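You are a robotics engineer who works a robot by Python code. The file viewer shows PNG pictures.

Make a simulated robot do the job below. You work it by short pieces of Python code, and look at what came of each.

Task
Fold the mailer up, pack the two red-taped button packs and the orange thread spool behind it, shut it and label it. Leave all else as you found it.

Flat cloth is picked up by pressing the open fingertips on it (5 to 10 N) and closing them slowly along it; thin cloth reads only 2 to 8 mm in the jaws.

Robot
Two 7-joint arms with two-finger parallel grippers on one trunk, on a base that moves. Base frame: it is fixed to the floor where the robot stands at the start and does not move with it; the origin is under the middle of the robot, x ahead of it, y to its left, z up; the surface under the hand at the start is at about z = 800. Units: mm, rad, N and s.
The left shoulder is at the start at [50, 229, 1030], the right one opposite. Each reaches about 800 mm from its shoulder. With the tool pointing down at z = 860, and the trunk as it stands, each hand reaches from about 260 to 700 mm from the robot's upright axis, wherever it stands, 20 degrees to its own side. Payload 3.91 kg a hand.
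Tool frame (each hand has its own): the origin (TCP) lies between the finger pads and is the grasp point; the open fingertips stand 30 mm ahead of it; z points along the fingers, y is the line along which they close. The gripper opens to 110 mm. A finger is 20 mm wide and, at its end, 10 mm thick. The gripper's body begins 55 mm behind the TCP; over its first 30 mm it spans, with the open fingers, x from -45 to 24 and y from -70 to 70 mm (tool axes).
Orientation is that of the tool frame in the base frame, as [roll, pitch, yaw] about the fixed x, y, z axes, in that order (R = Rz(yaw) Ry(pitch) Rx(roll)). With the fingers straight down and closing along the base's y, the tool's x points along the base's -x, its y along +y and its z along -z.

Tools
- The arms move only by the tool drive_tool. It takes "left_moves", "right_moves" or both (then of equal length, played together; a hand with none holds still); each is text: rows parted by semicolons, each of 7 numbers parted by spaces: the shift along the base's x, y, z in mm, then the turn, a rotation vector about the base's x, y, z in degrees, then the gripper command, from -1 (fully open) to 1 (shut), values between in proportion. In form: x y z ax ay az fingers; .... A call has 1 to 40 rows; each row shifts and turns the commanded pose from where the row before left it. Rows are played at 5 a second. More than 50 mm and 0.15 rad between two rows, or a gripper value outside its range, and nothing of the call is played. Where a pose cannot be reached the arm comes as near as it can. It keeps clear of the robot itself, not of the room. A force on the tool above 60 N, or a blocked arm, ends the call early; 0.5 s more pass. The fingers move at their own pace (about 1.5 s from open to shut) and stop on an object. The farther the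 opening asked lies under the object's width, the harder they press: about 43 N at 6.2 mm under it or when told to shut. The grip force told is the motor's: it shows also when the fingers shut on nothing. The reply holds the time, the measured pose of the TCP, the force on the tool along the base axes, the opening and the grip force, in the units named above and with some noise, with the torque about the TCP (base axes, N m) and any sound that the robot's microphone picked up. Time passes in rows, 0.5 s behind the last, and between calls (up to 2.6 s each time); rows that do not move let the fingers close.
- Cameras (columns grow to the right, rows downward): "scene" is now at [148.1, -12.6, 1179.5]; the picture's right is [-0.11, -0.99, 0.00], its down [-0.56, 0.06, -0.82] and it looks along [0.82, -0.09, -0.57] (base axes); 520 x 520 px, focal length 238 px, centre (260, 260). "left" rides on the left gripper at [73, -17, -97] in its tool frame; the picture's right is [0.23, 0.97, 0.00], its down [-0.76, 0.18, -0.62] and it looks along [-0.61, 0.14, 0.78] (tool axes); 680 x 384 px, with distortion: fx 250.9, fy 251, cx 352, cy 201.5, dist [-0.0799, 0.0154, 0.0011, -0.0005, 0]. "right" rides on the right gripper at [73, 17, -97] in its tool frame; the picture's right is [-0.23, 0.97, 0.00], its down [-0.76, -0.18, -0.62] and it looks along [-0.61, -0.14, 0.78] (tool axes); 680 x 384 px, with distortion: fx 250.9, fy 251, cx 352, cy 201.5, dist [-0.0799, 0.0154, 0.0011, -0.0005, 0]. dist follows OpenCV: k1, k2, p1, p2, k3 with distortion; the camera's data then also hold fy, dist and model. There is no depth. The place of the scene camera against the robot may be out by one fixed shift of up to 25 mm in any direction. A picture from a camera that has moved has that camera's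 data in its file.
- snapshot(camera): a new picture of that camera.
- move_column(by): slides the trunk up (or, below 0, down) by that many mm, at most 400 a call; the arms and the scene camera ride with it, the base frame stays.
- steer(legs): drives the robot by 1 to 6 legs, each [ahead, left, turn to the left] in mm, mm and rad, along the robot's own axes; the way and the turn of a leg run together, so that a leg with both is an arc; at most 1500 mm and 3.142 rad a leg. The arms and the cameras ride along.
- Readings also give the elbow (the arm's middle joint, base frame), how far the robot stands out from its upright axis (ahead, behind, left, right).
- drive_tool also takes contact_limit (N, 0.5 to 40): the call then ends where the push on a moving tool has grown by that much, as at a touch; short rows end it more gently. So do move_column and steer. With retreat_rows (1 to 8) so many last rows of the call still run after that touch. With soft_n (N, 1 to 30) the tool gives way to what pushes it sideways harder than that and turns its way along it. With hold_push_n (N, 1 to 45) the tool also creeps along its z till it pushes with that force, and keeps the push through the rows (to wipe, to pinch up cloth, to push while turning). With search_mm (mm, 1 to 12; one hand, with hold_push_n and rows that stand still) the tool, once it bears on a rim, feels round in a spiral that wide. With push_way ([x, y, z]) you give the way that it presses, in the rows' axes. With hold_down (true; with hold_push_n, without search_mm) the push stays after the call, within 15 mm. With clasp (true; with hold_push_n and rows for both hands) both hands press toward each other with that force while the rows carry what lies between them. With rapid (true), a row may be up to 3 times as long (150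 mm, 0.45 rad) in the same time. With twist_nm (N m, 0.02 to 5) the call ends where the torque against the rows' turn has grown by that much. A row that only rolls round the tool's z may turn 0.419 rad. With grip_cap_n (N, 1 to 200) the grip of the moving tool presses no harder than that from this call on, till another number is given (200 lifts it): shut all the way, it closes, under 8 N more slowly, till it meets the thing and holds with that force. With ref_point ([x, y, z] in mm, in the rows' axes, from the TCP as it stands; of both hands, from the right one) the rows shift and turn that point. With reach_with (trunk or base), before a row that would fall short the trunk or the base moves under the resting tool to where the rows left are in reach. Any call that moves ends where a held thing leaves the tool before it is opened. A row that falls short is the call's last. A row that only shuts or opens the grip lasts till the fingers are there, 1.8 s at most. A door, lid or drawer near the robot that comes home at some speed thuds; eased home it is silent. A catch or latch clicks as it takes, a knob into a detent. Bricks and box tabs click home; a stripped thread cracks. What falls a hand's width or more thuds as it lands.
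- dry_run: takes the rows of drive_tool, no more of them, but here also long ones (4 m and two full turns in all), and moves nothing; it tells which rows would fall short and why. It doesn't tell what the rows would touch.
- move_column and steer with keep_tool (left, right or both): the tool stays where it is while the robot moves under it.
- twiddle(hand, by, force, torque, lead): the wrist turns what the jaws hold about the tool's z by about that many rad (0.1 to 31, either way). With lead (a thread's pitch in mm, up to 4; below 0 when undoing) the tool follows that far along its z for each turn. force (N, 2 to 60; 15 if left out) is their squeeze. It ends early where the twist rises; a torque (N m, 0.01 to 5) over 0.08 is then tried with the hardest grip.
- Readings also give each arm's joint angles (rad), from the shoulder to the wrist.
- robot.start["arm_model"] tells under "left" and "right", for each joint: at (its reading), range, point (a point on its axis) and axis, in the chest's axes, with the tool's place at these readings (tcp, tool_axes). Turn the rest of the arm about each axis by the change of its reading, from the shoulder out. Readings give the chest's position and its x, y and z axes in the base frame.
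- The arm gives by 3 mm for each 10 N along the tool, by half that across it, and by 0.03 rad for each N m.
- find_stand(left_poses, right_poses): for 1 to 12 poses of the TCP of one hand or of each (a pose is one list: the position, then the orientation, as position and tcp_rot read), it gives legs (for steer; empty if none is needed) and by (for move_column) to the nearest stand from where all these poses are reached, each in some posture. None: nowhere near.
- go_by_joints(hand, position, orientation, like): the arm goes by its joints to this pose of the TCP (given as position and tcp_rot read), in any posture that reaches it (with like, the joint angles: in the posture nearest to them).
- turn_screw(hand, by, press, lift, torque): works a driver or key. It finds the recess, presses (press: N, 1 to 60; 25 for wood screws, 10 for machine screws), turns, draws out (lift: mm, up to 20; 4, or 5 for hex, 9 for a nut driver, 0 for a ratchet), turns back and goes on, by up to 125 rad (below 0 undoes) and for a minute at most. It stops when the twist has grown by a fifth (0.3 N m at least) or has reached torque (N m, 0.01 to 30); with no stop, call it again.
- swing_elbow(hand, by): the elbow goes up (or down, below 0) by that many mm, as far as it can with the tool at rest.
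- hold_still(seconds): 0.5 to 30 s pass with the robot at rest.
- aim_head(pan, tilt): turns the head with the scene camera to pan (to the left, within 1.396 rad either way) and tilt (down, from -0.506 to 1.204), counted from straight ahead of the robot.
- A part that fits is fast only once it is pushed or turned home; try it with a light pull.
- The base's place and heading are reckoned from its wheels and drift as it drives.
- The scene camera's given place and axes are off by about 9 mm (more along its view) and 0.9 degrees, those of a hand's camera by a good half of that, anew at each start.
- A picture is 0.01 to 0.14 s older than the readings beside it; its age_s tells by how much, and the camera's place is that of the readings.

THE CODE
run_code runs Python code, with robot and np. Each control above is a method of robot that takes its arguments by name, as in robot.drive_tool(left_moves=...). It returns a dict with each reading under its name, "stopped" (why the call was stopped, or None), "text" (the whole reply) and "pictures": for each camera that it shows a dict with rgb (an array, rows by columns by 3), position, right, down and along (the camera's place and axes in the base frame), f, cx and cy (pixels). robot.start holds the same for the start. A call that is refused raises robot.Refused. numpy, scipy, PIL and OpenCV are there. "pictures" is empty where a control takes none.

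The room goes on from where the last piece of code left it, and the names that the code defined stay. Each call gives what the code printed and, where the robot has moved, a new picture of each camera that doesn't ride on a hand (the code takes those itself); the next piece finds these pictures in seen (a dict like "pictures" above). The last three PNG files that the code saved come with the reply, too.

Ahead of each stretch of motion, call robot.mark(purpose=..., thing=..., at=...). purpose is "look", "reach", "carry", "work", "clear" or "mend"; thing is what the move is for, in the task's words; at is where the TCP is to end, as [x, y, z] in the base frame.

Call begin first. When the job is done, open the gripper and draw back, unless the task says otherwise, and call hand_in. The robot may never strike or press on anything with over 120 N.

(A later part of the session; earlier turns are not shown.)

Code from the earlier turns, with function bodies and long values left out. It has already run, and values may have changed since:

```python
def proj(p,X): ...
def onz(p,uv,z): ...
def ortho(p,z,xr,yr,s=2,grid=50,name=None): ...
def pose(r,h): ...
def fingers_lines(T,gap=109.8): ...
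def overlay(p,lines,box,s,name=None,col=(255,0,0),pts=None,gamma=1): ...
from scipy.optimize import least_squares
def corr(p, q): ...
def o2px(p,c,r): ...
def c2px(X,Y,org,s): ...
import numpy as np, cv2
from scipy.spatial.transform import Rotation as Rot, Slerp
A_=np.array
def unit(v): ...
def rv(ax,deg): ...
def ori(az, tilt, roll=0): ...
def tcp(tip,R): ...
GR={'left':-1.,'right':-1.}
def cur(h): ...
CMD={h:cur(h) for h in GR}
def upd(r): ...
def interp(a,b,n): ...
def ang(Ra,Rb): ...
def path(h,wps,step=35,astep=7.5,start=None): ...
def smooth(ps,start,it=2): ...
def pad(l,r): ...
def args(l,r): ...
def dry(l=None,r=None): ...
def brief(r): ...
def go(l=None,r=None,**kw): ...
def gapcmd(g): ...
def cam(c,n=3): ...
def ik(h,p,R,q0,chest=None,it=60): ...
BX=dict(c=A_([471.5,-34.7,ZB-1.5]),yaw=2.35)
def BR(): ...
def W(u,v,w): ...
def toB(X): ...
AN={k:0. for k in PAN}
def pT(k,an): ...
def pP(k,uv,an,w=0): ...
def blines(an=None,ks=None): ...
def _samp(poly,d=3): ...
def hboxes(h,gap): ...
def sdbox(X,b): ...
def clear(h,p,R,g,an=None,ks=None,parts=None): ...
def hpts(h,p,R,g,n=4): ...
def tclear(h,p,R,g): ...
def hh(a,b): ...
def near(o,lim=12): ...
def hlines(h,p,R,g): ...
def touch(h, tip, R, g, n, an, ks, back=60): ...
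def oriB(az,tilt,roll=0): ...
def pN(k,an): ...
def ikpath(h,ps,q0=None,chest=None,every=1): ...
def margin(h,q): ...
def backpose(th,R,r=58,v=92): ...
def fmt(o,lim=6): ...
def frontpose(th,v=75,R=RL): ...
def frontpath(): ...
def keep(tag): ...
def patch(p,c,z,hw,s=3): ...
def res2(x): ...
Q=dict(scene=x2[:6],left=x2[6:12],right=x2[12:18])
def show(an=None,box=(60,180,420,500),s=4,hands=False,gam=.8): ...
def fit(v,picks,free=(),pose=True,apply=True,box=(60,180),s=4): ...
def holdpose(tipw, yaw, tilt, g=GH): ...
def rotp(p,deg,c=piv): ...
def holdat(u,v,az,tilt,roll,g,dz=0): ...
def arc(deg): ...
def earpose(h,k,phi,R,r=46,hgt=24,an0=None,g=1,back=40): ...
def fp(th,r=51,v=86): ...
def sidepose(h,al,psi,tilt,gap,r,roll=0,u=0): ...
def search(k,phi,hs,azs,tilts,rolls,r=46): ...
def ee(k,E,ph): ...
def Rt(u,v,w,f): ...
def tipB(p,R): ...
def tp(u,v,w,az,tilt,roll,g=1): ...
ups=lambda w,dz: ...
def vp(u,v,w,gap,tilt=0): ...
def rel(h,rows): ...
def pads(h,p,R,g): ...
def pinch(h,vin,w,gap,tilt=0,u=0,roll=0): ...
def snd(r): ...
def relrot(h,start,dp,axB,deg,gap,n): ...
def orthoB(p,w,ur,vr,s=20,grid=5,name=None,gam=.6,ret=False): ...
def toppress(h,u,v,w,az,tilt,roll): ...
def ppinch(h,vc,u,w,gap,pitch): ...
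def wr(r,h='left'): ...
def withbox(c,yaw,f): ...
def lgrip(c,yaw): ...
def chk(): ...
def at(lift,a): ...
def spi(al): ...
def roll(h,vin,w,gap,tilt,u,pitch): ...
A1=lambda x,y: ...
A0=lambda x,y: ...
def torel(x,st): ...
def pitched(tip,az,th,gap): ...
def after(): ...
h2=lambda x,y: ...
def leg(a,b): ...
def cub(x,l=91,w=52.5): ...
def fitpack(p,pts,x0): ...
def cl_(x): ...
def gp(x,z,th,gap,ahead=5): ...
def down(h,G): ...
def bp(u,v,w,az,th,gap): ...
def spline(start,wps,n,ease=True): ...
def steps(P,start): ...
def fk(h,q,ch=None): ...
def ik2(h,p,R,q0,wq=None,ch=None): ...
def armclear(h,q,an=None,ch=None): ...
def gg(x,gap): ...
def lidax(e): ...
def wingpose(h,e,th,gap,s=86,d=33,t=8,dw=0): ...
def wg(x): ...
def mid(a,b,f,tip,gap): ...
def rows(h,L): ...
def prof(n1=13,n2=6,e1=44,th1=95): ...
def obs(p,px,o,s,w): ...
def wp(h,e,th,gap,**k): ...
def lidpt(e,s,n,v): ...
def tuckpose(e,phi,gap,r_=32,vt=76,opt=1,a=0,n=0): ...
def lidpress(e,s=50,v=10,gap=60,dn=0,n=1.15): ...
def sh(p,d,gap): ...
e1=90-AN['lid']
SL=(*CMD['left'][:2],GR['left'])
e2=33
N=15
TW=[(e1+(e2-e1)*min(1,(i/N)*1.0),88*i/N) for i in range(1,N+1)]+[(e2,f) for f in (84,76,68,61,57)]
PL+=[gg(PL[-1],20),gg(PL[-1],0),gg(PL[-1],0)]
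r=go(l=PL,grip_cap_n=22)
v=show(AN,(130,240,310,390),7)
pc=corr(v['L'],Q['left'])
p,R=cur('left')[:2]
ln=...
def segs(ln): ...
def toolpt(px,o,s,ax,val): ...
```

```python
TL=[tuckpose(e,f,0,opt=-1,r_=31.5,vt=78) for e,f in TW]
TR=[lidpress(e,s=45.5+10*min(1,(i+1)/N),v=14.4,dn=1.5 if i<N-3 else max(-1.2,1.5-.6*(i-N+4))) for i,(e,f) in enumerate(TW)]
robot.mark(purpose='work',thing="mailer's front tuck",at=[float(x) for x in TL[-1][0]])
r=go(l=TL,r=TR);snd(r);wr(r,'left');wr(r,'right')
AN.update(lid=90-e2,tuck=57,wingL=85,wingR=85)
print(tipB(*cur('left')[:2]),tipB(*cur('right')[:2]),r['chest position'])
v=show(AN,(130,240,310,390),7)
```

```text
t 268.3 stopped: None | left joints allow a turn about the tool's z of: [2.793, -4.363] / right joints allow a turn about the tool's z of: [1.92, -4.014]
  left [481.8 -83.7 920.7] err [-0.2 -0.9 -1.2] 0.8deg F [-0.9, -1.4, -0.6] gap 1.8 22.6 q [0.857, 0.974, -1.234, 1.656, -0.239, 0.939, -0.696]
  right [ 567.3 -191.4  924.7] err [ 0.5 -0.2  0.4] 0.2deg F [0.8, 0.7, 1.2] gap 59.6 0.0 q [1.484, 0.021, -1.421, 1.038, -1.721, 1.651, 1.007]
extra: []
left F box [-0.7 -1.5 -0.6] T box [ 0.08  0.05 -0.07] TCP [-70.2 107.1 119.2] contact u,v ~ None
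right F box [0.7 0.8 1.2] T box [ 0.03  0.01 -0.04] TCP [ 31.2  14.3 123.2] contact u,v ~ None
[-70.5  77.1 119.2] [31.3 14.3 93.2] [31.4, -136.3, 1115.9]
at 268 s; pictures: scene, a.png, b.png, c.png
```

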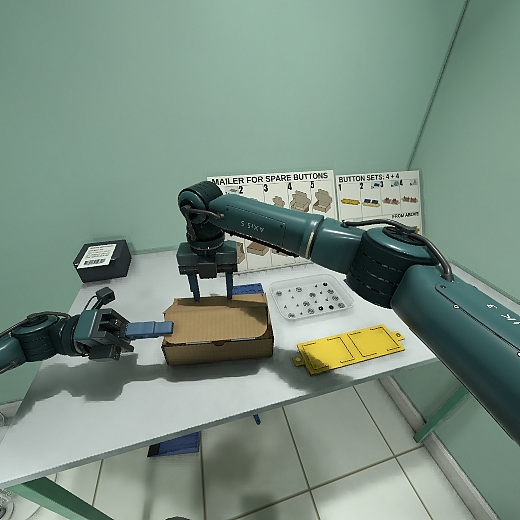

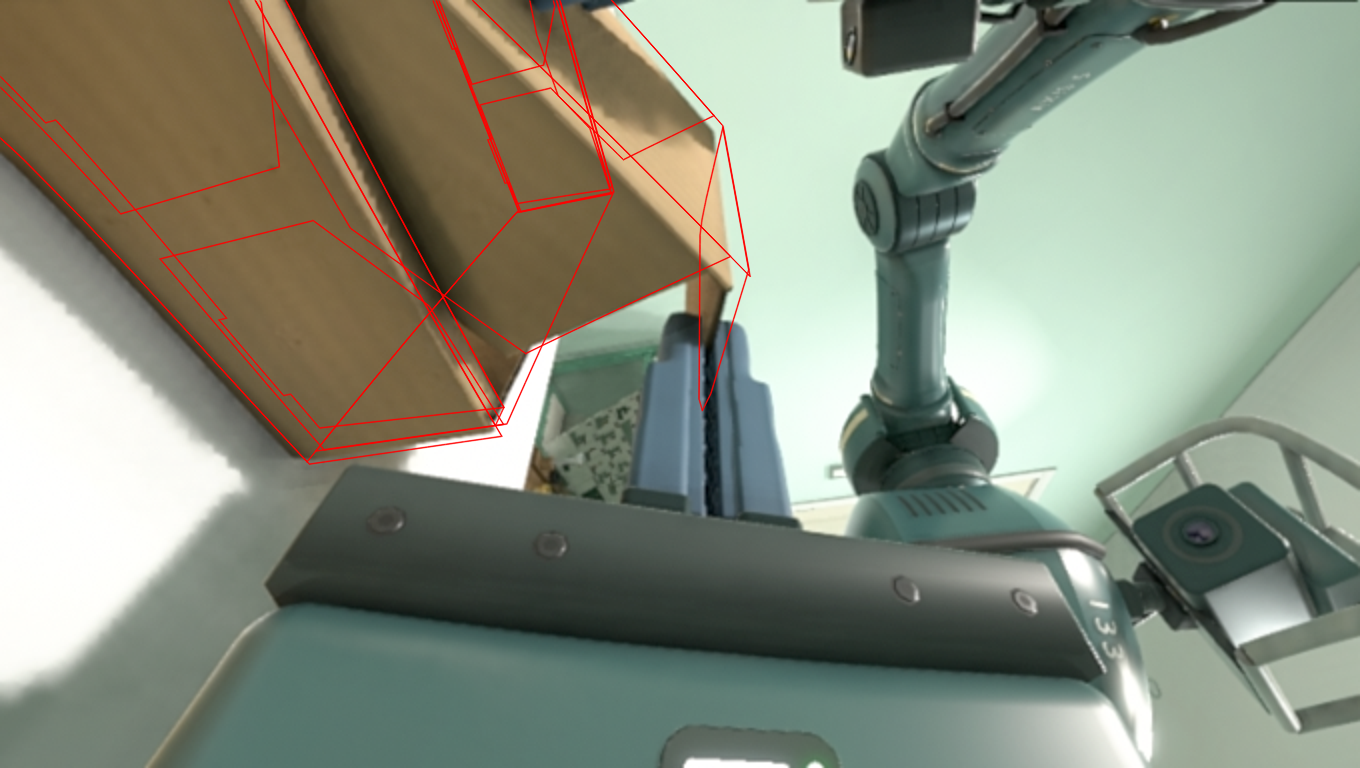

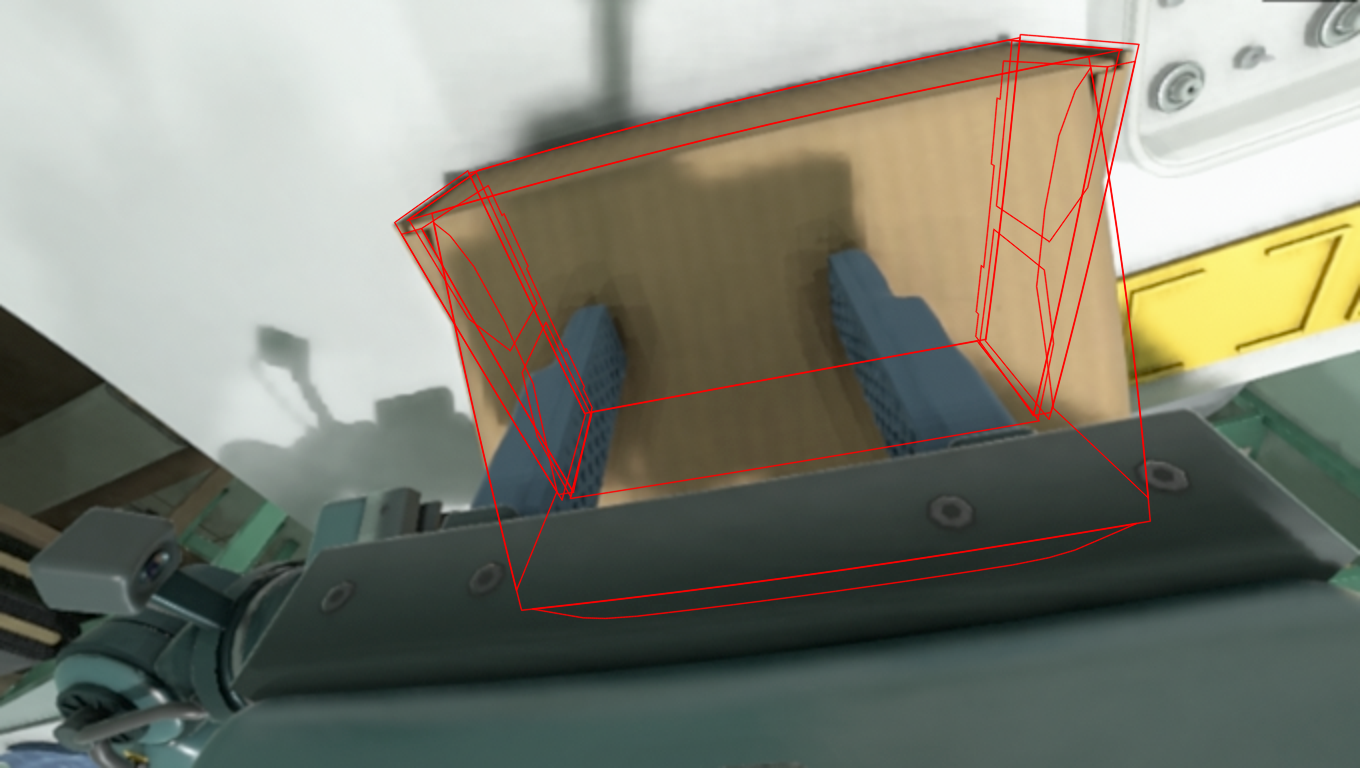

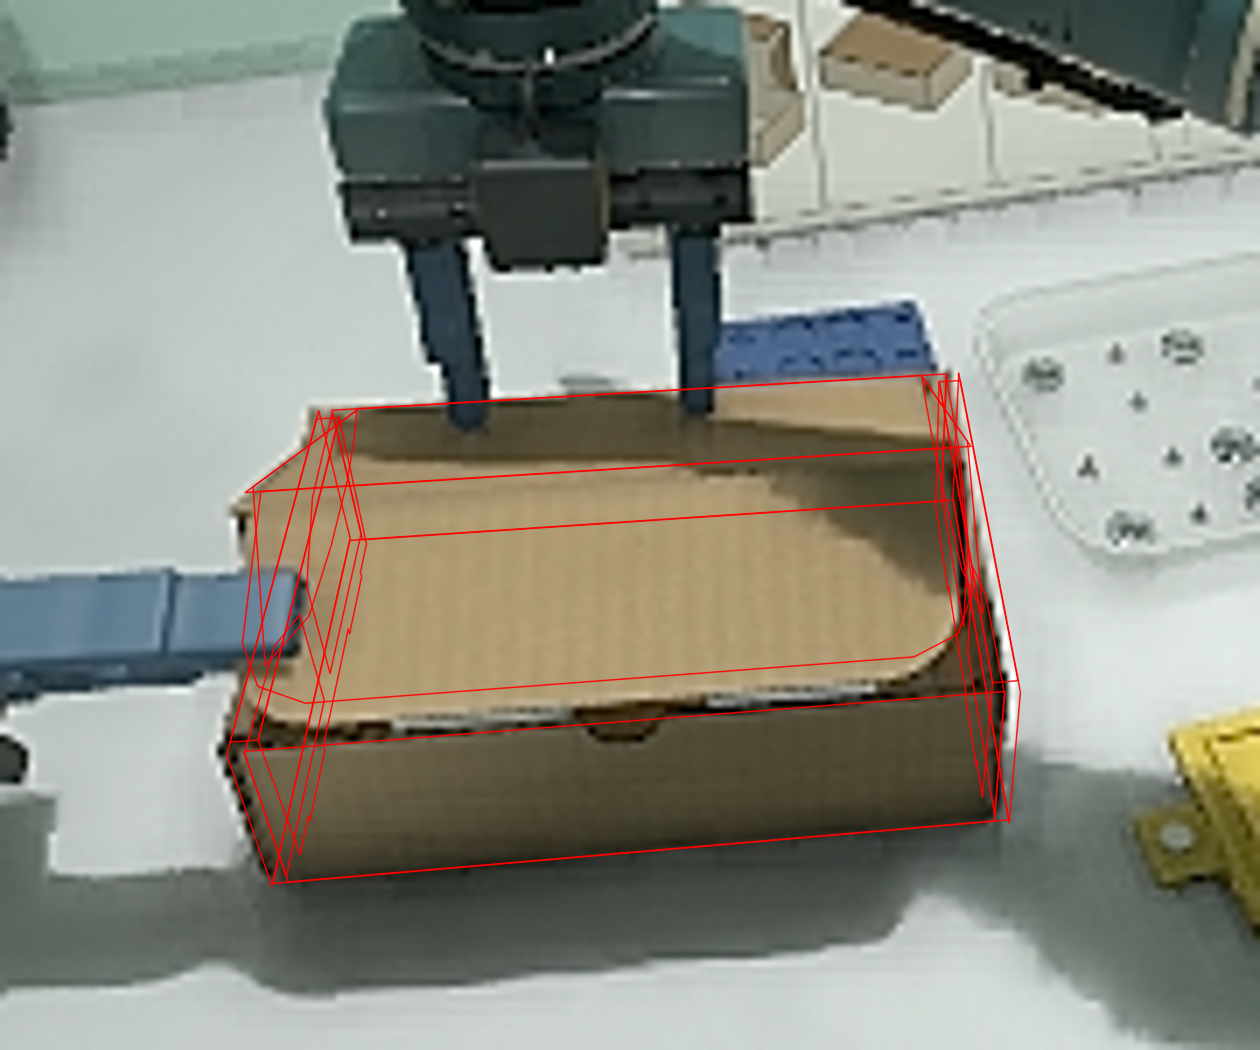

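```python
BX['c']=BX['c']+BR()@A_([-.5,.8,0]);e2=31.4;AN.update(lid=90-e2,tuck=55)
def tipcloud():
    P=[]
    for x in(-9.5,9.5):
        for sg in(1,-1):
            for a in np.radians(np.arange(0,91,10)): P.append([x,sg*(6+4*np.cos(a)),26+4*np.sin(a)])
    return A_(P)
TC=tipcloud()
def pushR(al,be,roll=0):
    al,be=np.radians([al,be]);z=A_([np.sin(al)*np.cos(be),-np.cos(al)*np.cos(be),-np.sin(be)]);x=A_([0,0,1.])-z*z[2];x/=np.linalg.norm(x)
    return np.stack([x,np.cross(z,x),z],1)@Rot.from_euler('z',roll,degrees=True).as_matrix()
def tuckpush(e,phi,r_,vv,Rb,off=0):
    S,N=lidax(e);f=np.radians(phi);T=np.cos(f)*S-np.sin(f)*N;O=np.sin(f)*S+np.cos(f)*N
    X=TC@Rb.T;low=X[TC[:,0]<0];c=low[np.argmin(low@O)];ex=c@O-(X@O).min()
    p=lidpt(e,129.6,0,vv)+r_*T+(1.15+off+ex)*O-c
    return (W(*p),BR()@Rb,1.)
Rb=pushR(38,14)
SL=(*CMD['left'][:2],gapcmd(14));Rn=(*CMD['right'][:2],GR['right'])
fin=tuckpush(e2,55,38,28,Rb,off=2)
L0=[gg(SL,14),sh(SL,(0,9,-1),14),sh(SL,(0,21,-1),14)]
t0=tipB(*SL[:2])
wl=[mid(SL,fin,.08,t0+A_([-1,30,3]),14),mid(SL,fin,.3,t0+A_([-7,28,20]),0),mid(SL,fin,.6,t0+A_([-10,5,25]),0),sh(mid(SL,fin,.92,tipB(*fin[:2]),0),(-4,12,9),0),fin]
PL=L0+spline(L0[-1],wl,13)
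PH=[(e2-1.0*max(0,(f-80)/31),f) for f in (58,63,69,76,83,90,96,102,107,111)]
UL=[tuckpush(e,f,38-2*(f-55)/56,28,Rb) for e,f in PH]
print(steps(PL+UL,SL))
q=r['left_joint angles']
for p,an in [(p,AN) for p in PL]+[(p,{**AN,'lid':90-e,'tuck':f}) for p,(e,f) in zip(UL,PH)]:
    q,er=ik2('left',p[0],p[1],q)
    print(tipB(*p[:2]),round((1-p[2])*55),fmt(clear('left',*p,an),12),round(er,1),q.round(2),hh(p,Rn),tclear('left',*p))
for e,f in [(30.4,111),(27,109),(25,107),(22,104),(19,102)]:
    S,N=lidax(e);T=np.cos(np.radians(f))*S-np.sin(np.radians(f))*N;c=lidpt(e,129.6,0,0);print(e,f,c.round(1),(c+36*T).round(1),(c+55.8*T).round(1))
print(dry(l=PL+UL))
```

```text
(np.float64(14.7), np.float64(7.9))
[-69.7  77.2 120.4] 14 {'tuck': (4.8, 'tip-'), 'wingL': (7.7, 'fin-')} 0.0 [ 0.86  0.98 -1.23  1.66 -0.23  0.93 -0.71] 65.7 45.1
[-69.7  86.2 119.4] 14 {'tuck': (5.0, 'tip+'), 'wingL': (10.7, 'tip-')} 0.0 [ 0.86  0.99 -1.23  1.65 -0.22  0.96 -0.72] 66.8 44.1
[-69.7  98.2 119.4] 14 {'tuck': (7.2, 'tip+'), 'wingL': (10.7, 'tip-')} 0.0 [ 0.86  1.02 -1.23  1.64 -0.21  0.99 -0.72] 69.4 44.1
[-70.5 105.4 121.7] 14 {} 0.0 [ 0.86  1.05 -1.23  1.67 -0.22  0.96 -0.76] 71.7 48.2
[-71.  107.1 125.9] 0 {} 0.0 [ 0.87  1.09 -1.23  1.72 -0.25  0.9  -0.79] 71.9 55.0
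[-73.3 106.4 133.4] 0 {} 0.0 [ 0.89  1.13 -1.23  1.8  -0.28  0.82 -0.82] 70.3 66.0
[-76.5 105.3 140.1] 0 {} 0.0 [ 0.9   1.18 -1.23  1.89 -0.33  0.72 -0.85] 68.9 77.1
[-78.1 101.4 142.9] 0 {} 0.0 [ 0.9   1.22 -1.23  1.97 -0.39  0.6  -0.88] 66.5 85.3
[-78.8  92.2 144.9] 0 {} 0.0 [ 0.91  1.23 -1.23  2.06 -0.51  0.46 -0.87] 62.5 93.5
[-79.8  81.7 145.4] 0 {} 0.0 [ 0.91  1.23 -1.23  2.13 -0.7   0.33 -0.79] 60.6 99.9
[-82.8  70.2 144.2] 0 {} 0.0 [ 0.9   1.22 -1.24  2.2  -1.06  0.22 -0.53] 63.2 104.1
[-86.5  57.4 142.1] 0 {} 0.0 [ 0.87  1.19 -1.24  2.26 -1.79  0.17  0.09] 67.6 106.9
[-88.9  45.2 139.5] 0 {'tuck': (11.7, 'tip-')} 0.0 [ 0.82  1.15 -1.22  2.31 -2.42  0.23  0.61] 71.0 108.5
[-88.5  34.9 136.6] 0 {'tuck': (9.2, 'tip-')} 0.0 [ 0.79  1.1  -1.21  2.33 -2.73  0.3   0.81] 72.1 109.4
[-86.2  27.  132.3] 0 {'tuck': (4.9, 'tip-')} 0.0 [ 0.73  1.05 -1.17  2.34 -2.85  0.37  0.83] 72.3 108.3
[-84.   20.9 126.9] 0 {'tuck': (-0.3, 'tip-')} 0.0 [ 0.6   0.98 -1.06  2.33 -2.85  0.43  0.72] 73.5 105.3
[-82.5  20.2 123.2] 0 {'tuck': (-2.0, 'tip-')} 0.0 [ 0.59  0.97 -1.06  2.32 -2.85  0.42  0.7 ] 74.4 101.6
[-80.8  20.2 120.3] 0 {'tuck': (-1.9, 'tip-')} 0.0 [ 0.59  0.97 -1.06  2.31 -2.85  0.42  0.7 ] 74.9 98.7
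[-78.5  20.2 117.1] 0 {'tuck': (-1.7, 'tip-')} 0.0 [ 0.58  0.96 -1.06  2.3  -2.85  0.41  0.69] 75.2 95.5
[-75.4  20.2 113.8] 0 {'tuck': (-1.5, 'tip-')} 0.0 [ 0.58  0.96 -1.06  2.28 -2.85  0.4   0.68] 75.0 92.2
[-72.1  20.2 110.6] 0 {'tuck': (-1.4, 'tip-')} 0.0 [ 0.58  0.95 -1.06  2.26 -2.84  0.39  0.67] 73.3 89.0
[-68.5  19.5 107.5] 0 {'tuck': (-1.3, 'tip-')} 0.0 [ 0.58  0.94 -1.06  2.25 -2.83  0.38  0.65] 71.4 85.9
[-65.2  19.5 105.3] 0 {'tuck': (-1.4, 'tip-')} 0.0 [ 0.58  0.93 -1.06  2.23 -2.82  0.37  0.64] 69.9 83.7
[-61.8  19.5 103.6] 0 {'tuck': (-1.5, 'tip-')} 0.0 [ 0.58  0.93 -1.06  2.22 -2.81  0.36  0.63] 68.3 82.0
[-58.8  19.5 102.4] 0 {'tuck': (-1.5, 'tip-')} 0.0 [ 0.59  0.92 -1.06  2.2  -2.79  0.36  0.62] 66.9 80.8
[-56.4  19.5 101.7] 0 {'tuck': (-1.5, 'tip-')} 0.0 [ 0.59  0.92 -1.06  2.2  -2.78  0.35  0.61] 65.8 80.1
30.4 111 [-44.5   0.  128.2] [-50.4   0.   92.7] [-53.6   0.   73.1]
27 109 [-48.2   0.  121.4] [-53.2   0.   85.8] [-55.9   0.   66.2]
25 107 [-50.2   0.  117.4] [-55.2   0.   81.7] [-57.9   0.   62.1]
22 104 [-52.9   0.  111.1] [-57.9   0.   75.5] [-60.6   0.   55.9]
19 102 [-55.2   0.  104.8] [-59.6   0.   69.1] [-62.    0.   49.4]
every row is in reach
every row is in reach
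at 268 s; pictures: scene
```

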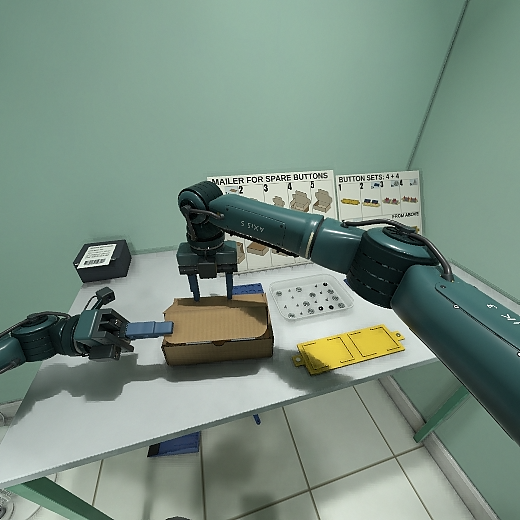

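```python
Rb=pushR(21,3,8);VV=45
fin=tuckpush(e2,55,38,VV,Rb,off=2)
wl=[mid(SL,fin,.1,t0+A_([-1,30,3]),14),mid(SL,fin,.4,t0+A_([-7,28,20]),0),mid(SL,fin,.7,t0+A_([-11,5,25]),0),sh(mid(SL,fin,.95,tipB(*fin[:2]),0),(-3,10,9),0),fin]
PL=L0+spline(L0[-1],wl,12)
UL=[tuckpush(e,f,38-2*(f-55)/56,VV,Rb) for e,f in PH]
DH=[(28,109.5),(25,107),(22,104),(19.5,102)]
DL=[tuckpush(e,f,36,VV,Rb) for e,f in DH]
print(steps(PL+UL+DL,SL))
q=r['left_joint angles']
for p,an in [(p,AN) for p in PL]+[(p,{**AN,'lid':90-e,'tuck':f}) for p,(e,f) in zip(UL+DL,PH+DH)]:
    q,er=ik2('left',p[0],p[1],q)
    print(tipB(*p[:2]),round((1-p[2])*55),fmt(clear('left',*p,an),12),round(er,1),q.round(2),hh(p,Rn),tclear('left',*p))
print(dry(l=PL+UL+DL))
```

```text
(np.float64(12.9), np.float64(8.6))
[-69.7  77.2 120.4] 14 {'tuck': (4.8, 'tip-'), 'wingL': (7.7, 'fin-')} 0.0 [ 0.86  0.98 -1.23  1.66 -0.23  0.93 -0.71] 65.7 45.1
[-69.7  86.2 119.4] 14 {'tuck': (5.0, 'tip+'), 'wingL': (10.7, 'tip-')} 0.0 [ 0.86  0.99 -1.23  1.65 -0.22  0.96 -0.72] 66.8 44.1
[-69.7  98.2 119.4] 14 {'tuck': (7.2, 'tip+'), 'wingL': (10.7, 'tip-')} 0.0 [ 0.86  1.02 -1.23  1.64 -0.21  0.99 -0.72] 69.4 44.1
[-70.4 104.7 121.4] 14 {'tuck': (11.8, 'tip-')} 0.0 [ 0.86  1.04 -1.23  1.66 -0.21  0.98 -0.79] 71.9 46.6
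[-70.8 107.2 124.9] 0 {} 0.0 [ 0.86  1.07 -1.23  1.69 -0.22  0.94 -0.86] 72.9 51.0
[-72.2 106.7 130.9] 0 {} 0.0 [ 0.87  1.1  -1.23  1.75 -0.23  0.88 -0.96] 71.3 59.1
[-75.  105.8 137.7] 0 {} 0.0 [ 0.87  1.14 -1.23  1.81 -0.23  0.81 -1.08] 68.2 69.2
[-77.5 104.2 141.4] 0 {} 0.0 [ 0.87  1.17 -1.23  1.87 -0.23  0.74 -1.22] 66.6 77.4
[-78.7  96.6 143.8] 0 {'tuck': (11.8, 'tip-')} 0.0 [ 0.86  1.18 -1.23  1.93 -0.23  0.65 -1.36] 63.1 85.4
[-80.   85.8 145.2] 0 {} 0.0 [ 0.85  1.18 -1.23  1.98 -0.22  0.55 -1.5 ] 60.8 93.0
[-83.2  75.8 144.8] 0 {} 0.0 [ 0.83  1.18 -1.23  2.03 -0.21  0.46 -1.66] 63.2 98.3
[-88.5  65.2 141.9] 0 {} 0.0 [ 0.8   1.17 -1.23  2.07 -0.17  0.38 -1.82] 69.7 99.1
[-91.6  55.2 137.7] 0 {'tuck': (11.1, 'tip-')} 0.0 [ 0.77  1.15 -1.23  2.1  -0.12  0.32 -1.98] 74.7 94.8
[-90.7  46.7 132.9] 0 {'tuck': (6.7, 'tip-')} 0.0 [ 0.75  1.12 -1.23  2.1  -0.09  0.28 -2.11] 76.3 85.0
[-88.4  39.6 125.9] 0 {'tuck': (-0.1, 'tip-')} 0.0 [ 0.73  1.09 -1.22  2.09 -0.05  0.26 -2.21] 77.9 74.7
[-86.7  39.6 122.2] 0 {'tuck': (-1.9, 'tip-')} 0.0 [ 0.72  1.08 -1.22  2.08 -0.05  0.26 -2.22] 78.4 71.1
[-85.2  38.9 119.3] 0 {'tuck': (-1.8, 'tip-')} 0.0 [ 0.72  1.07 -1.22  2.06 -0.05  0.27 -2.22] 78.4 68.2
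[-82.8  38.9 116.1] 0 {'tuck': (-1.6, 'tip-')} 0.0 [ 0.72  1.06 -1.23  2.05 -0.06  0.27 -2.23] 78.1 65.0
[-79.8  38.9 112.8] 0 {'tuck': (-1.3, 'tip-')} 0.0 [ 0.72  1.05 -1.23  2.03 -0.06  0.28 -2.23] 77.6 61.6
[-76.4  38.9 109.6] 0 {'tuck': (-1.2, 'tip-')} 0.0 [ 0.71  1.04 -1.23  2.01 -0.06  0.29 -2.23] 77.1 58.5
[-72.8  38.2 106.5] 0 {'tuck': (-1.1, 'tip-')} 0.0 [ 0.72  1.03 -1.23  2.   -0.07  0.3  -2.22] 76.3 55.4
[-69.5  38.2 104.4] 0 {'tuck': (-0.9, 'tip-')} 0.0 [ 0.72  1.02 -1.23  1.98 -0.08  0.31 -2.22] 75.9 53.3
[-66.   38.2 102.6] 0 {'tuck': (-1.0, 'tip-')} 0.0 [ 0.72  1.01 -1.23  1.96 -0.08  0.31 -2.21] 75.5 51.5
[-63.1  38.2 101.5] 0 {'tuck': (-1.0, 'tip-')} 0.0 [ 0.72  1.01 -1.23  1.95 -0.09  0.32 -2.21] 73.9 50.3
[-60.7  38.2 100.8] 0 {'tuck': (-1.1, 'tip-')} 0.0 [ 0.73  1.   -1.23  1.94 -0.09  0.32 -2.2 ] 71.5 49.6
[-62.8  38.2  95.9] 0 {'tuck': (-1.1, 'tip-')} 0.0 [ 0.71  1.   -1.23  1.94 -0.08  0.33 -2.23] 73.8 44.8
[-65.5  38.2  89.8] 0 {'tuck': (-1.2, 'tip-')} 0.0 [ 0.7   1.   -1.23  1.93 -0.06  0.33 -2.26] 77.1 38.7
[-68.2  38.2  83.6] 0 {'front': (9.2, 'tip+'), 'tuck': (-1.2, 'tip-')} 0.0 [ 0.68  0.99 -1.23  1.93 -0.05  0.34 -2.29] 80.5 32.4
[-69.9  38.2  78.2] 0 {'front': (4.2, 'tip-'), 'tuck': (-1.2, 'tip-')} 0.0 [ 0.67  0.99 -1.23  1.92 -0.04  0.34 -2.31] 82.8 27.1
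every row is in reach
every row is in reach
at 268 s; pictures: scene
```

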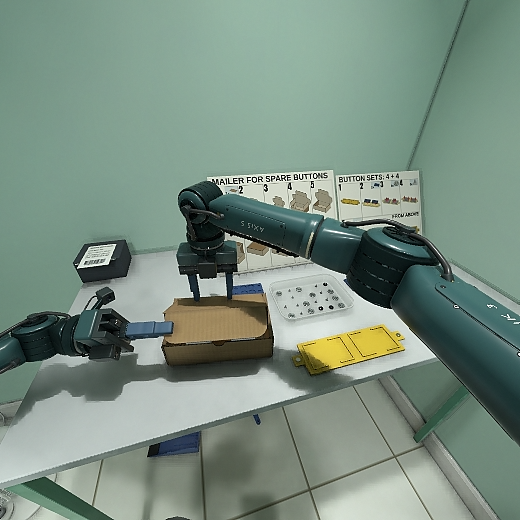

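```python
Rb=pushR(21,3,0)
fin=tuckpush(e2,54,38,VV,Rb,off=4)
wl=[mid(SL,fin,.1,t0+A_([-1,30,3]),14),mid(SL,fin,.4,t0+A_([-7,29,21]),0),mid(SL,fin,.7,t0+A_([-11,5,27]),0),sh(mid(SL,fin,.95,tipB(*fin[:2]),0),(-3,10,8),0),fin]
PL=L0+spline(L0[-1],wl,12)
print(steps(PL,SL),[fmt(clear('left',*p),10) for p in PL])
robot.mark(purpose='reach',thing="mailer's front tuck",at=[float(x) for x in fin[0]])
r=go(l=PL);snd(r);wr(r,'left');wr(r,'right')
print(tipB(*cur('left')[:2]),tipB(*cur('right')[:2]),r['chest position'])
v=show(AN,(130,240,310,390),7)
```

```text
(np.float64(12.8), np.float64(7.7)) [{'tuck': (4.8, 'tip-'), 'wingL': (7.7, 'fin-')}, {'tuck': (5.0, 'tip+')}, {'tuck': (7.2, 'tip+')}, {}, {}, {}, {}, {}, {}, {}, {}, {}, {}, {'tuck': (8.7, 'tip-')}, {'tuck': (2.3, 'tip-')}]
t 271.9 stopped: None | left joints allow a turn about the tool's z of: [1.92, -6.109]
  left [ 438.4 -113.6  930.5] err [-8.2  4.1 -2.2] 2.4deg F [-14.2, 12.6, -3.8] gap 6.3 23.6 q [0.524, 1.066, -0.991, 2.122, -0.48, 0.271, -1.648]
  right [ 571.8 -199.2  929.9] err [ 5.  -8.   5.6] 1.2deg F [10.3, -12.1, 12.7] gap 59.0 0.1 q [1.497, 0.03, -1.419, 1.035, -1.73, 1.656, 1.0]
extra: []
left F box [-16.   10.2  -3.8] T box [-0.38  0.85  0.18] TCP [-107.8   70.   129. ] contact u,v ~ None
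right F box [ 12.1 -10.3  12.7] T box [-0.09 -0.23  0.11] TCP [ 37.4   6.5 128.4] contact u,v ~ [55.2 -0.3]
[-97.1  42.  127.3] [38.   6.3 98.4] [32.2, -134.5, 1114.2]
at 272 s; pictures: scene, a.png, b.png, c.png
```

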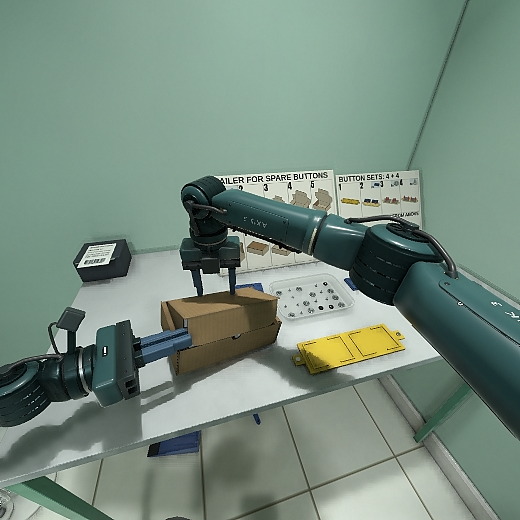

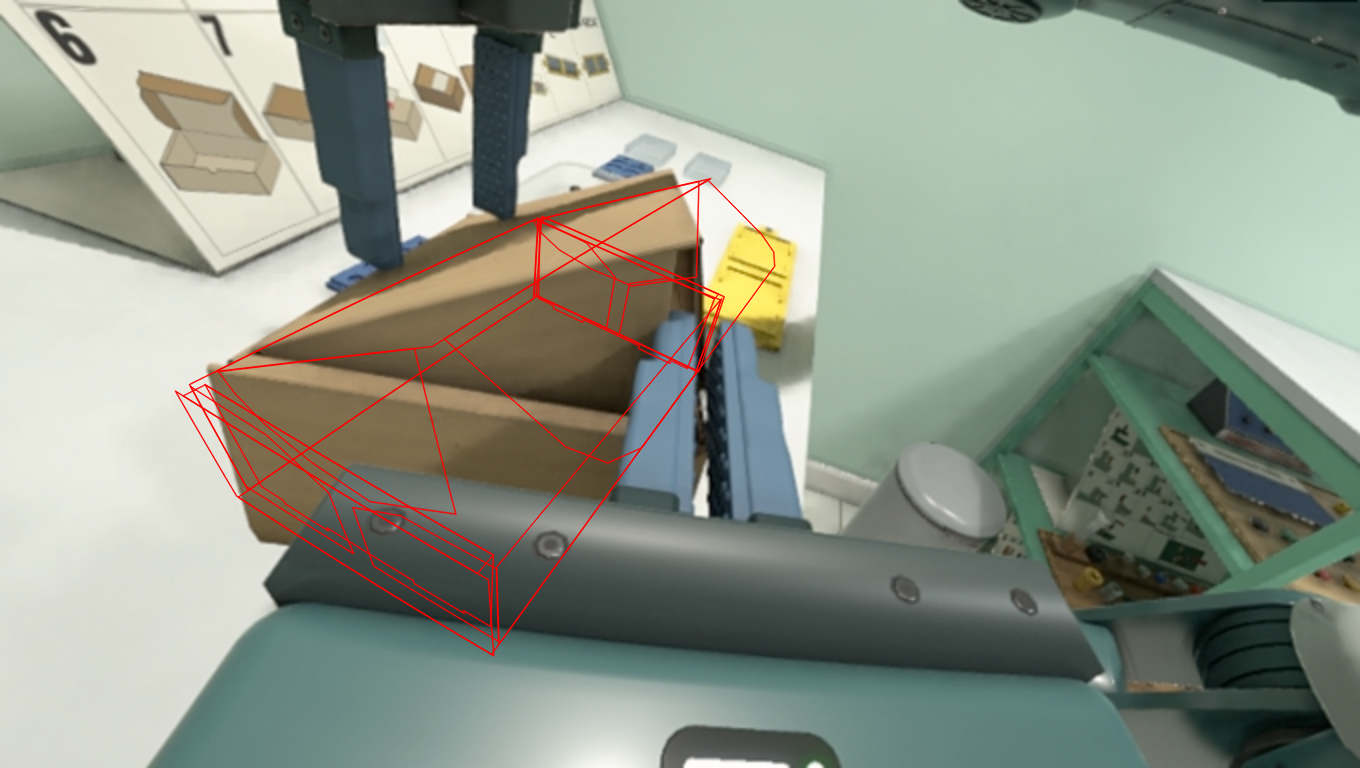

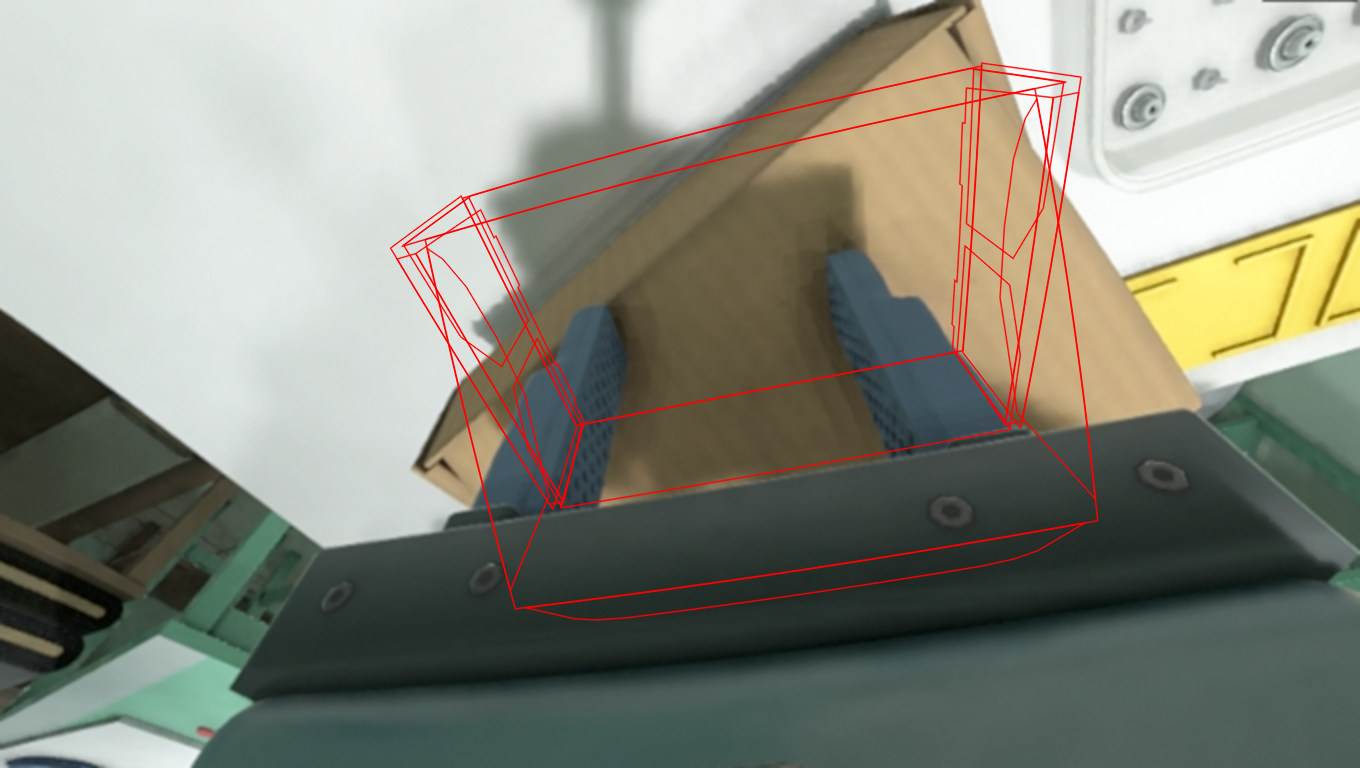

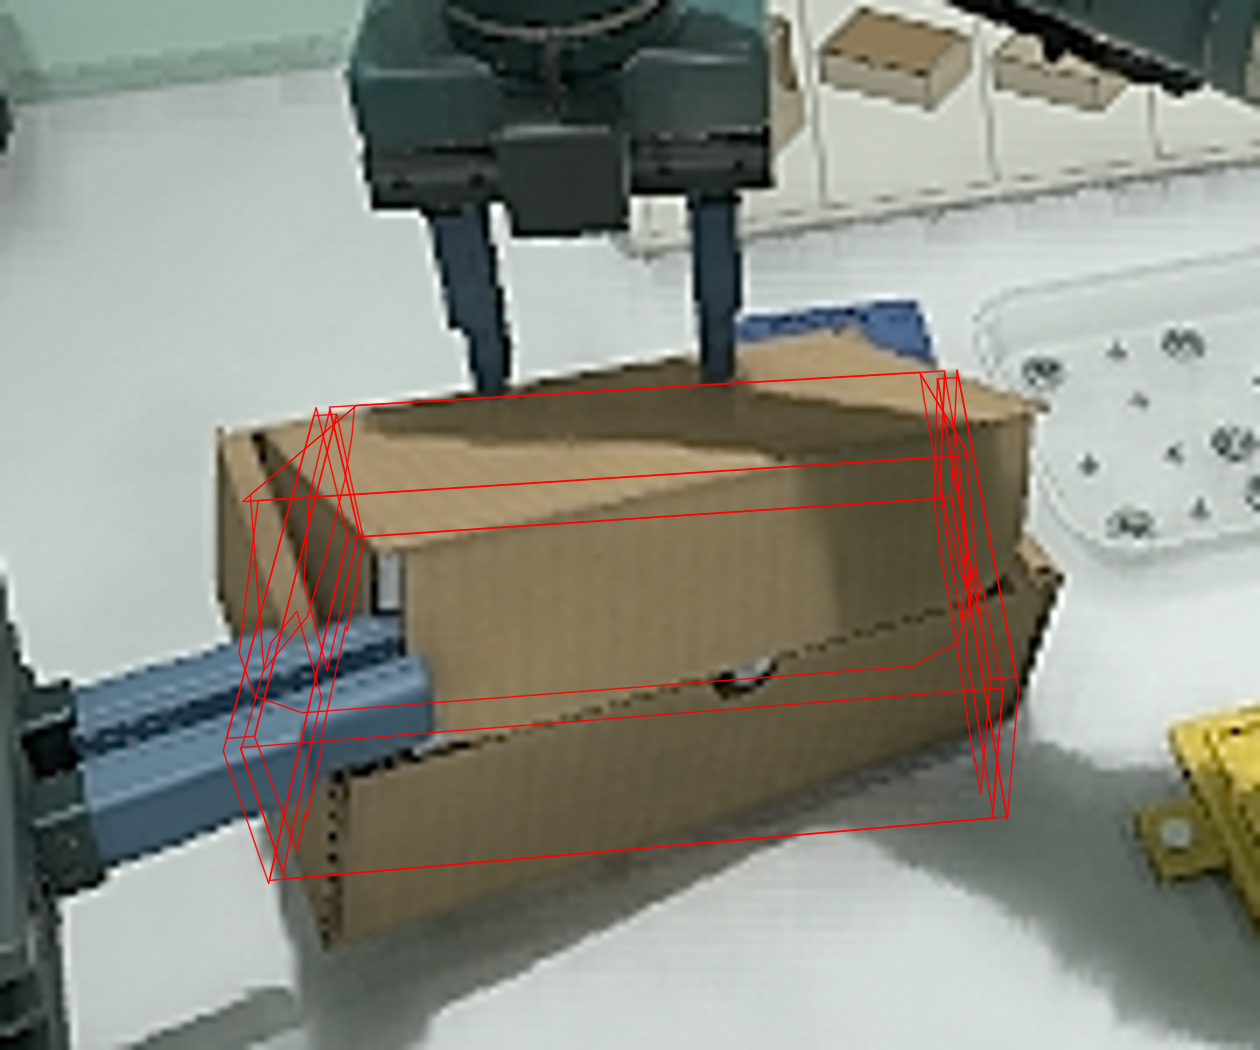

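```python
vM=v;CM=dict(L=corr(v['L'],Q['left']),R=corr(v['R'],Q['right']),S=corr(v['S'],Q['scene']))
def loc(k,uv,an): return toB(pP(k,[uv],an)[0])
def fit6(C,pk,x0,free=('lid',),box=(130,240),s=7):
    obs=[(C[c],k,uv,c2px(*px,(0,0),2) if c!='S' else c2px(*px,box,s),1 if c!='S' else .6) for c,k,uv,px in pk]
    def f(x):
        an={**AN,**dict(zip(free,x[6:]))};Rx=Rot.from_euler('xyz',x[3:6],degrees=True).as_matrix()
        return np.ravel([(proj(p,[W(*(Rx@(loc(k,uv,an) if k else A_(uv,float))+x[:3]))])[0]-u)/w for p,k,uv,u,w in obs])
    so=least_squares(f,x0,loss='soft_l1');print(so.x.round(1),np.round(f(so.x).reshape(-1,2),1).tolist());return so.x
def show6(C,x,free=('lid',),box=(130,240,310,390),s=7,extra={}):
    an={**AN,**dict(zip(free,x[6:])),**extra};Rx=Rot.from_euler('xyz',x[3:6],degrees=True).as_matrix()
    L=[tuple(W(*(Rx@toB(a)+x[:3])) for a in l) for l in blines(an)]
    overlay(C['L'],L,(0,0,680,384),2,'a.png',gamma=.8);overlay(C['R'],L,(0,0,680,384),2,'b.png',gamma=.8);overlay(C['S'],L,box,s,'c.png',gamma=.8)
pk=[('S',None,(-67,109,0),(328,948)),('S',None,(-67.5,105.3,62.8),(345,778)),('S',None,(-67,-110,63),(1060,577)),('S',None,(-67,-109,0),(1015,712)),
('S',None,(67,110.5,63),(220,428)),('S','lid',(259.2,96.3),(365,548)),('S','lid',(259.2,-96.3),(1047,407)),
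('R',None,(67,110.5,63),(414,468)),('R',None,(67.3,-105.3,62.8),(965,8)),('R',None,(67,109,0),(457,392)),
('L',None,(67,110.5,63),(212,367)),('L',None,(67,110,0),(255,539)),('L','lid',(259.2,-96.3),(675,171)),('L','lid',(259.2,96.3),(704,240))]
x6=fit6(CM,pk,[0,0,15,0,10,25,63])
show6(CM,x6,extra={'tuck':100})
Rx=Rot.from_euler('xyz',x6[3:6],degrees=True).as_matrix()
for c in [(67,110,0),(67,-110,0),(-67,110,0),(-67,-110,0)]: print(c,(Rx@A_(c)+x6[:3]).round(1),W(*(Rx@A_(c)+x6[:3])).round())
for h in('left','right'):
    p,R=cur(h)[:2];print(h,'tip in box',(Rx.T@(toB(p+30*R[:,2])-x6[:3])).round(1),(Rx.T@BR().T@R).round(2).T)
```

```text
[-15.3   6.2  25.2  12.4  -0.3  22.9  64.8] [[-2.6, -0.3], [0.1, -0.7], [2.0, 0.7], [0.4, 3.1], [-1.0, -0.7], [3.3, -2.1], [-0.2, 0.1], [-7.9, 4.0], [0.3, -2.3], [-4.5, -4.0], [0.6, 0.8], [1.5, 1.3], [1.9, -0.6], [0.1, 0.6]]
(67, 110, 0) [  4.5 131.2  49.3] [559. -71. 851.]
(67, -110, 0) [ 88.4 -66.6   1.9] [ 611. -279.  803.]
(-67, 110, 0) [-118.9   79.    48.5] [ 429. -103.  850.]
(-67, -110, 0) [ -35.  -118.8    1.2] [ 481. -311.  803.]
left tip in box [-60.9  85.4  86. ] [[ 0.05  0.16  0.99]
 [-1.    0.04  0.04]
 [-0.04 -0.99  0.16]]
right tip in box [49.5 -4.4 75.6] [[ 0.92 -0.38  0.1 ]
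 [-0.39 -0.9   0.2 ]
 [ 0.01 -0.23 -0.97]]
at 272 s; pictures: a.png, b.png, c.png
```

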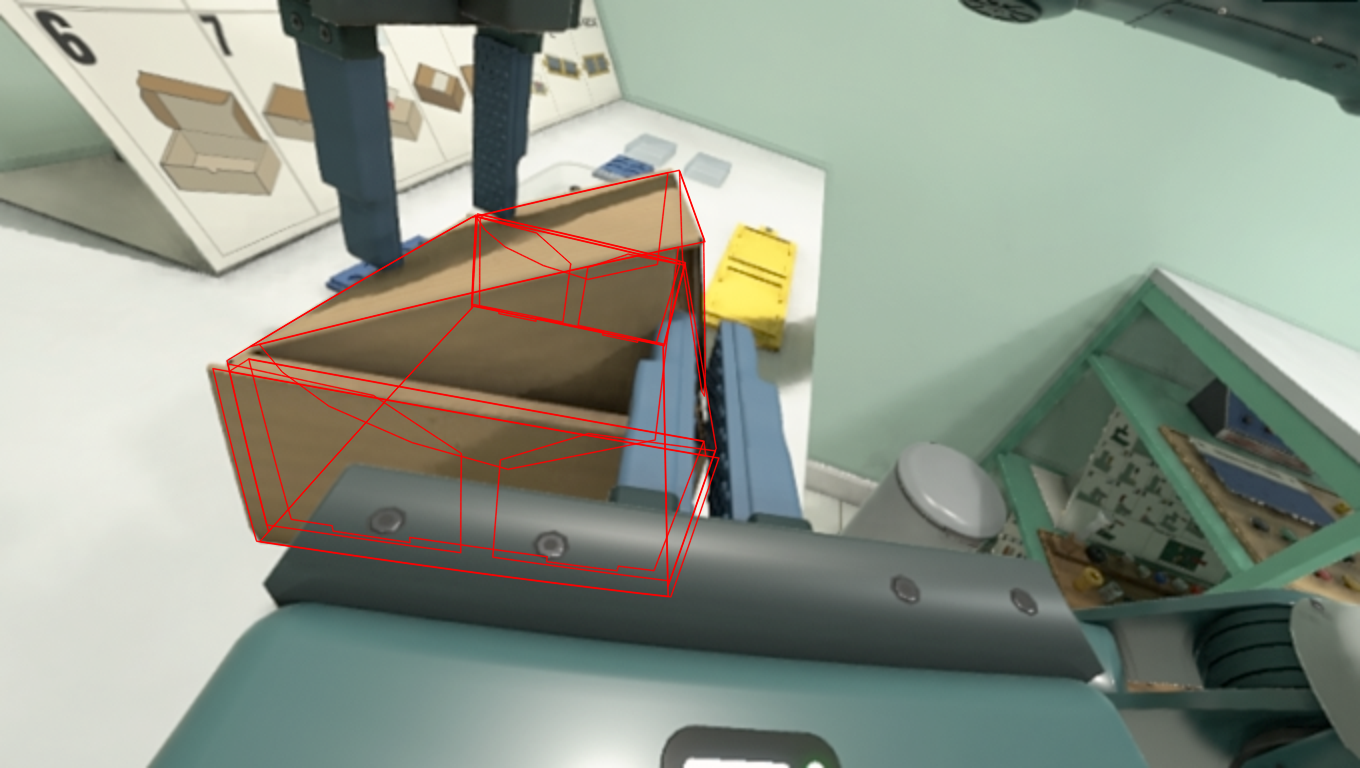

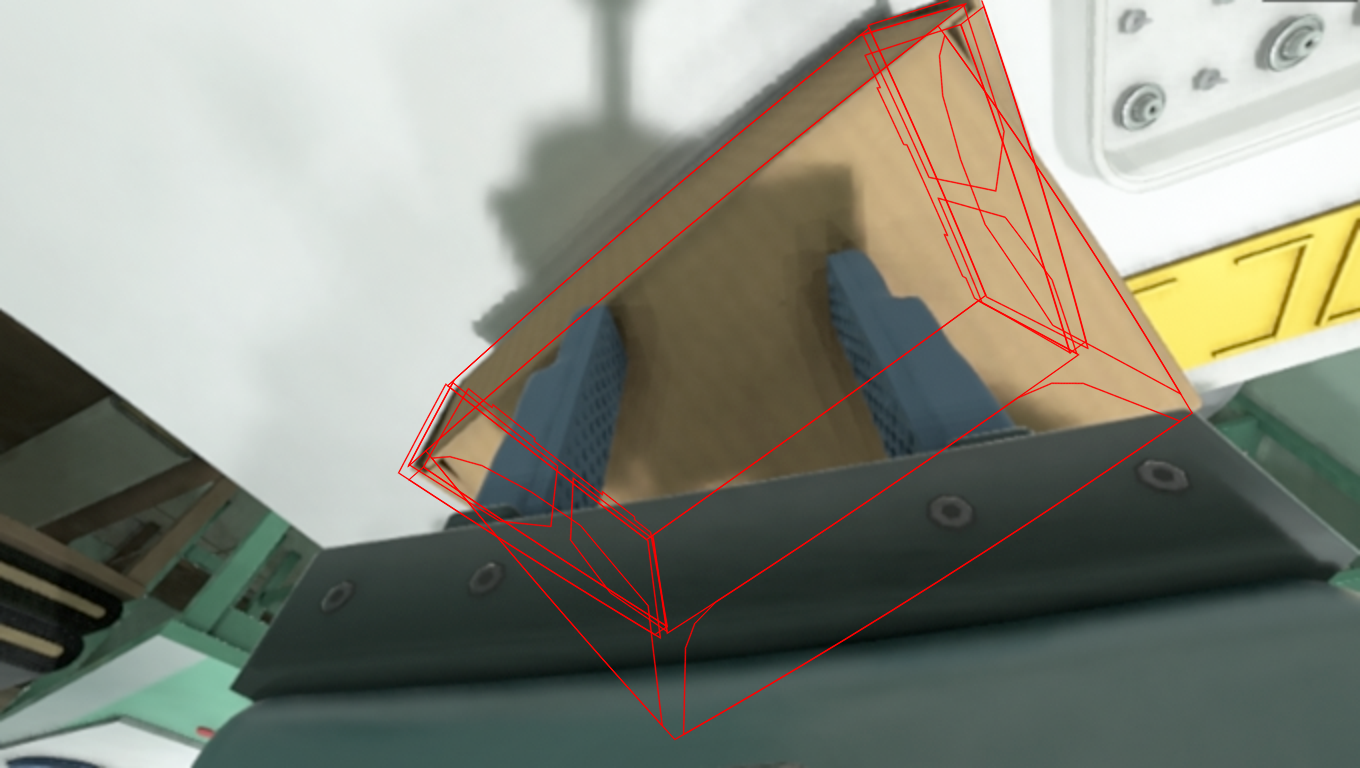

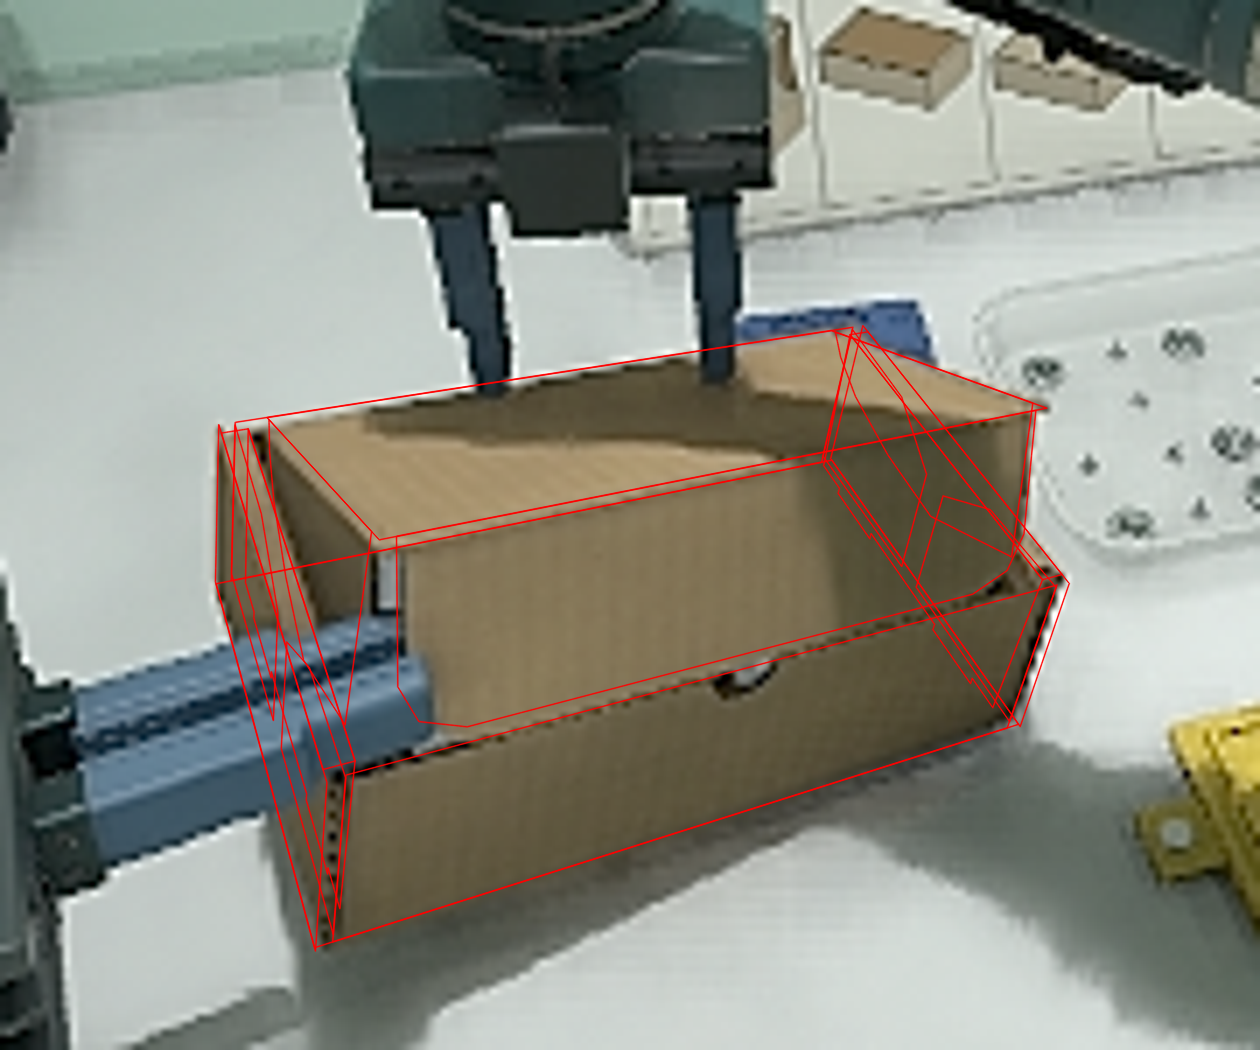

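```python
def stack(c,n=8):
    ims=[robot.snapshot(camera=c)['pictures'][c] for _ in range(n)]
    p=dict(ims[-1]);p['rgb']=np.mean([i['rgb'] for i in ims],0).astype(np.uint8);return p
pl=stack('left',5);ps=stack('scene',5)
overlay(pl,[],(310,100,400,270),7,'a.png',gamma=.6)
overlay(ps,[],(165,300,290,365),11,'b.png',gamma=.7)
r0=robot.snapshot(camera='right');print(r0['text'][:900])
```

```text
taken
at 272 s; pictures: a.png, b.png
```

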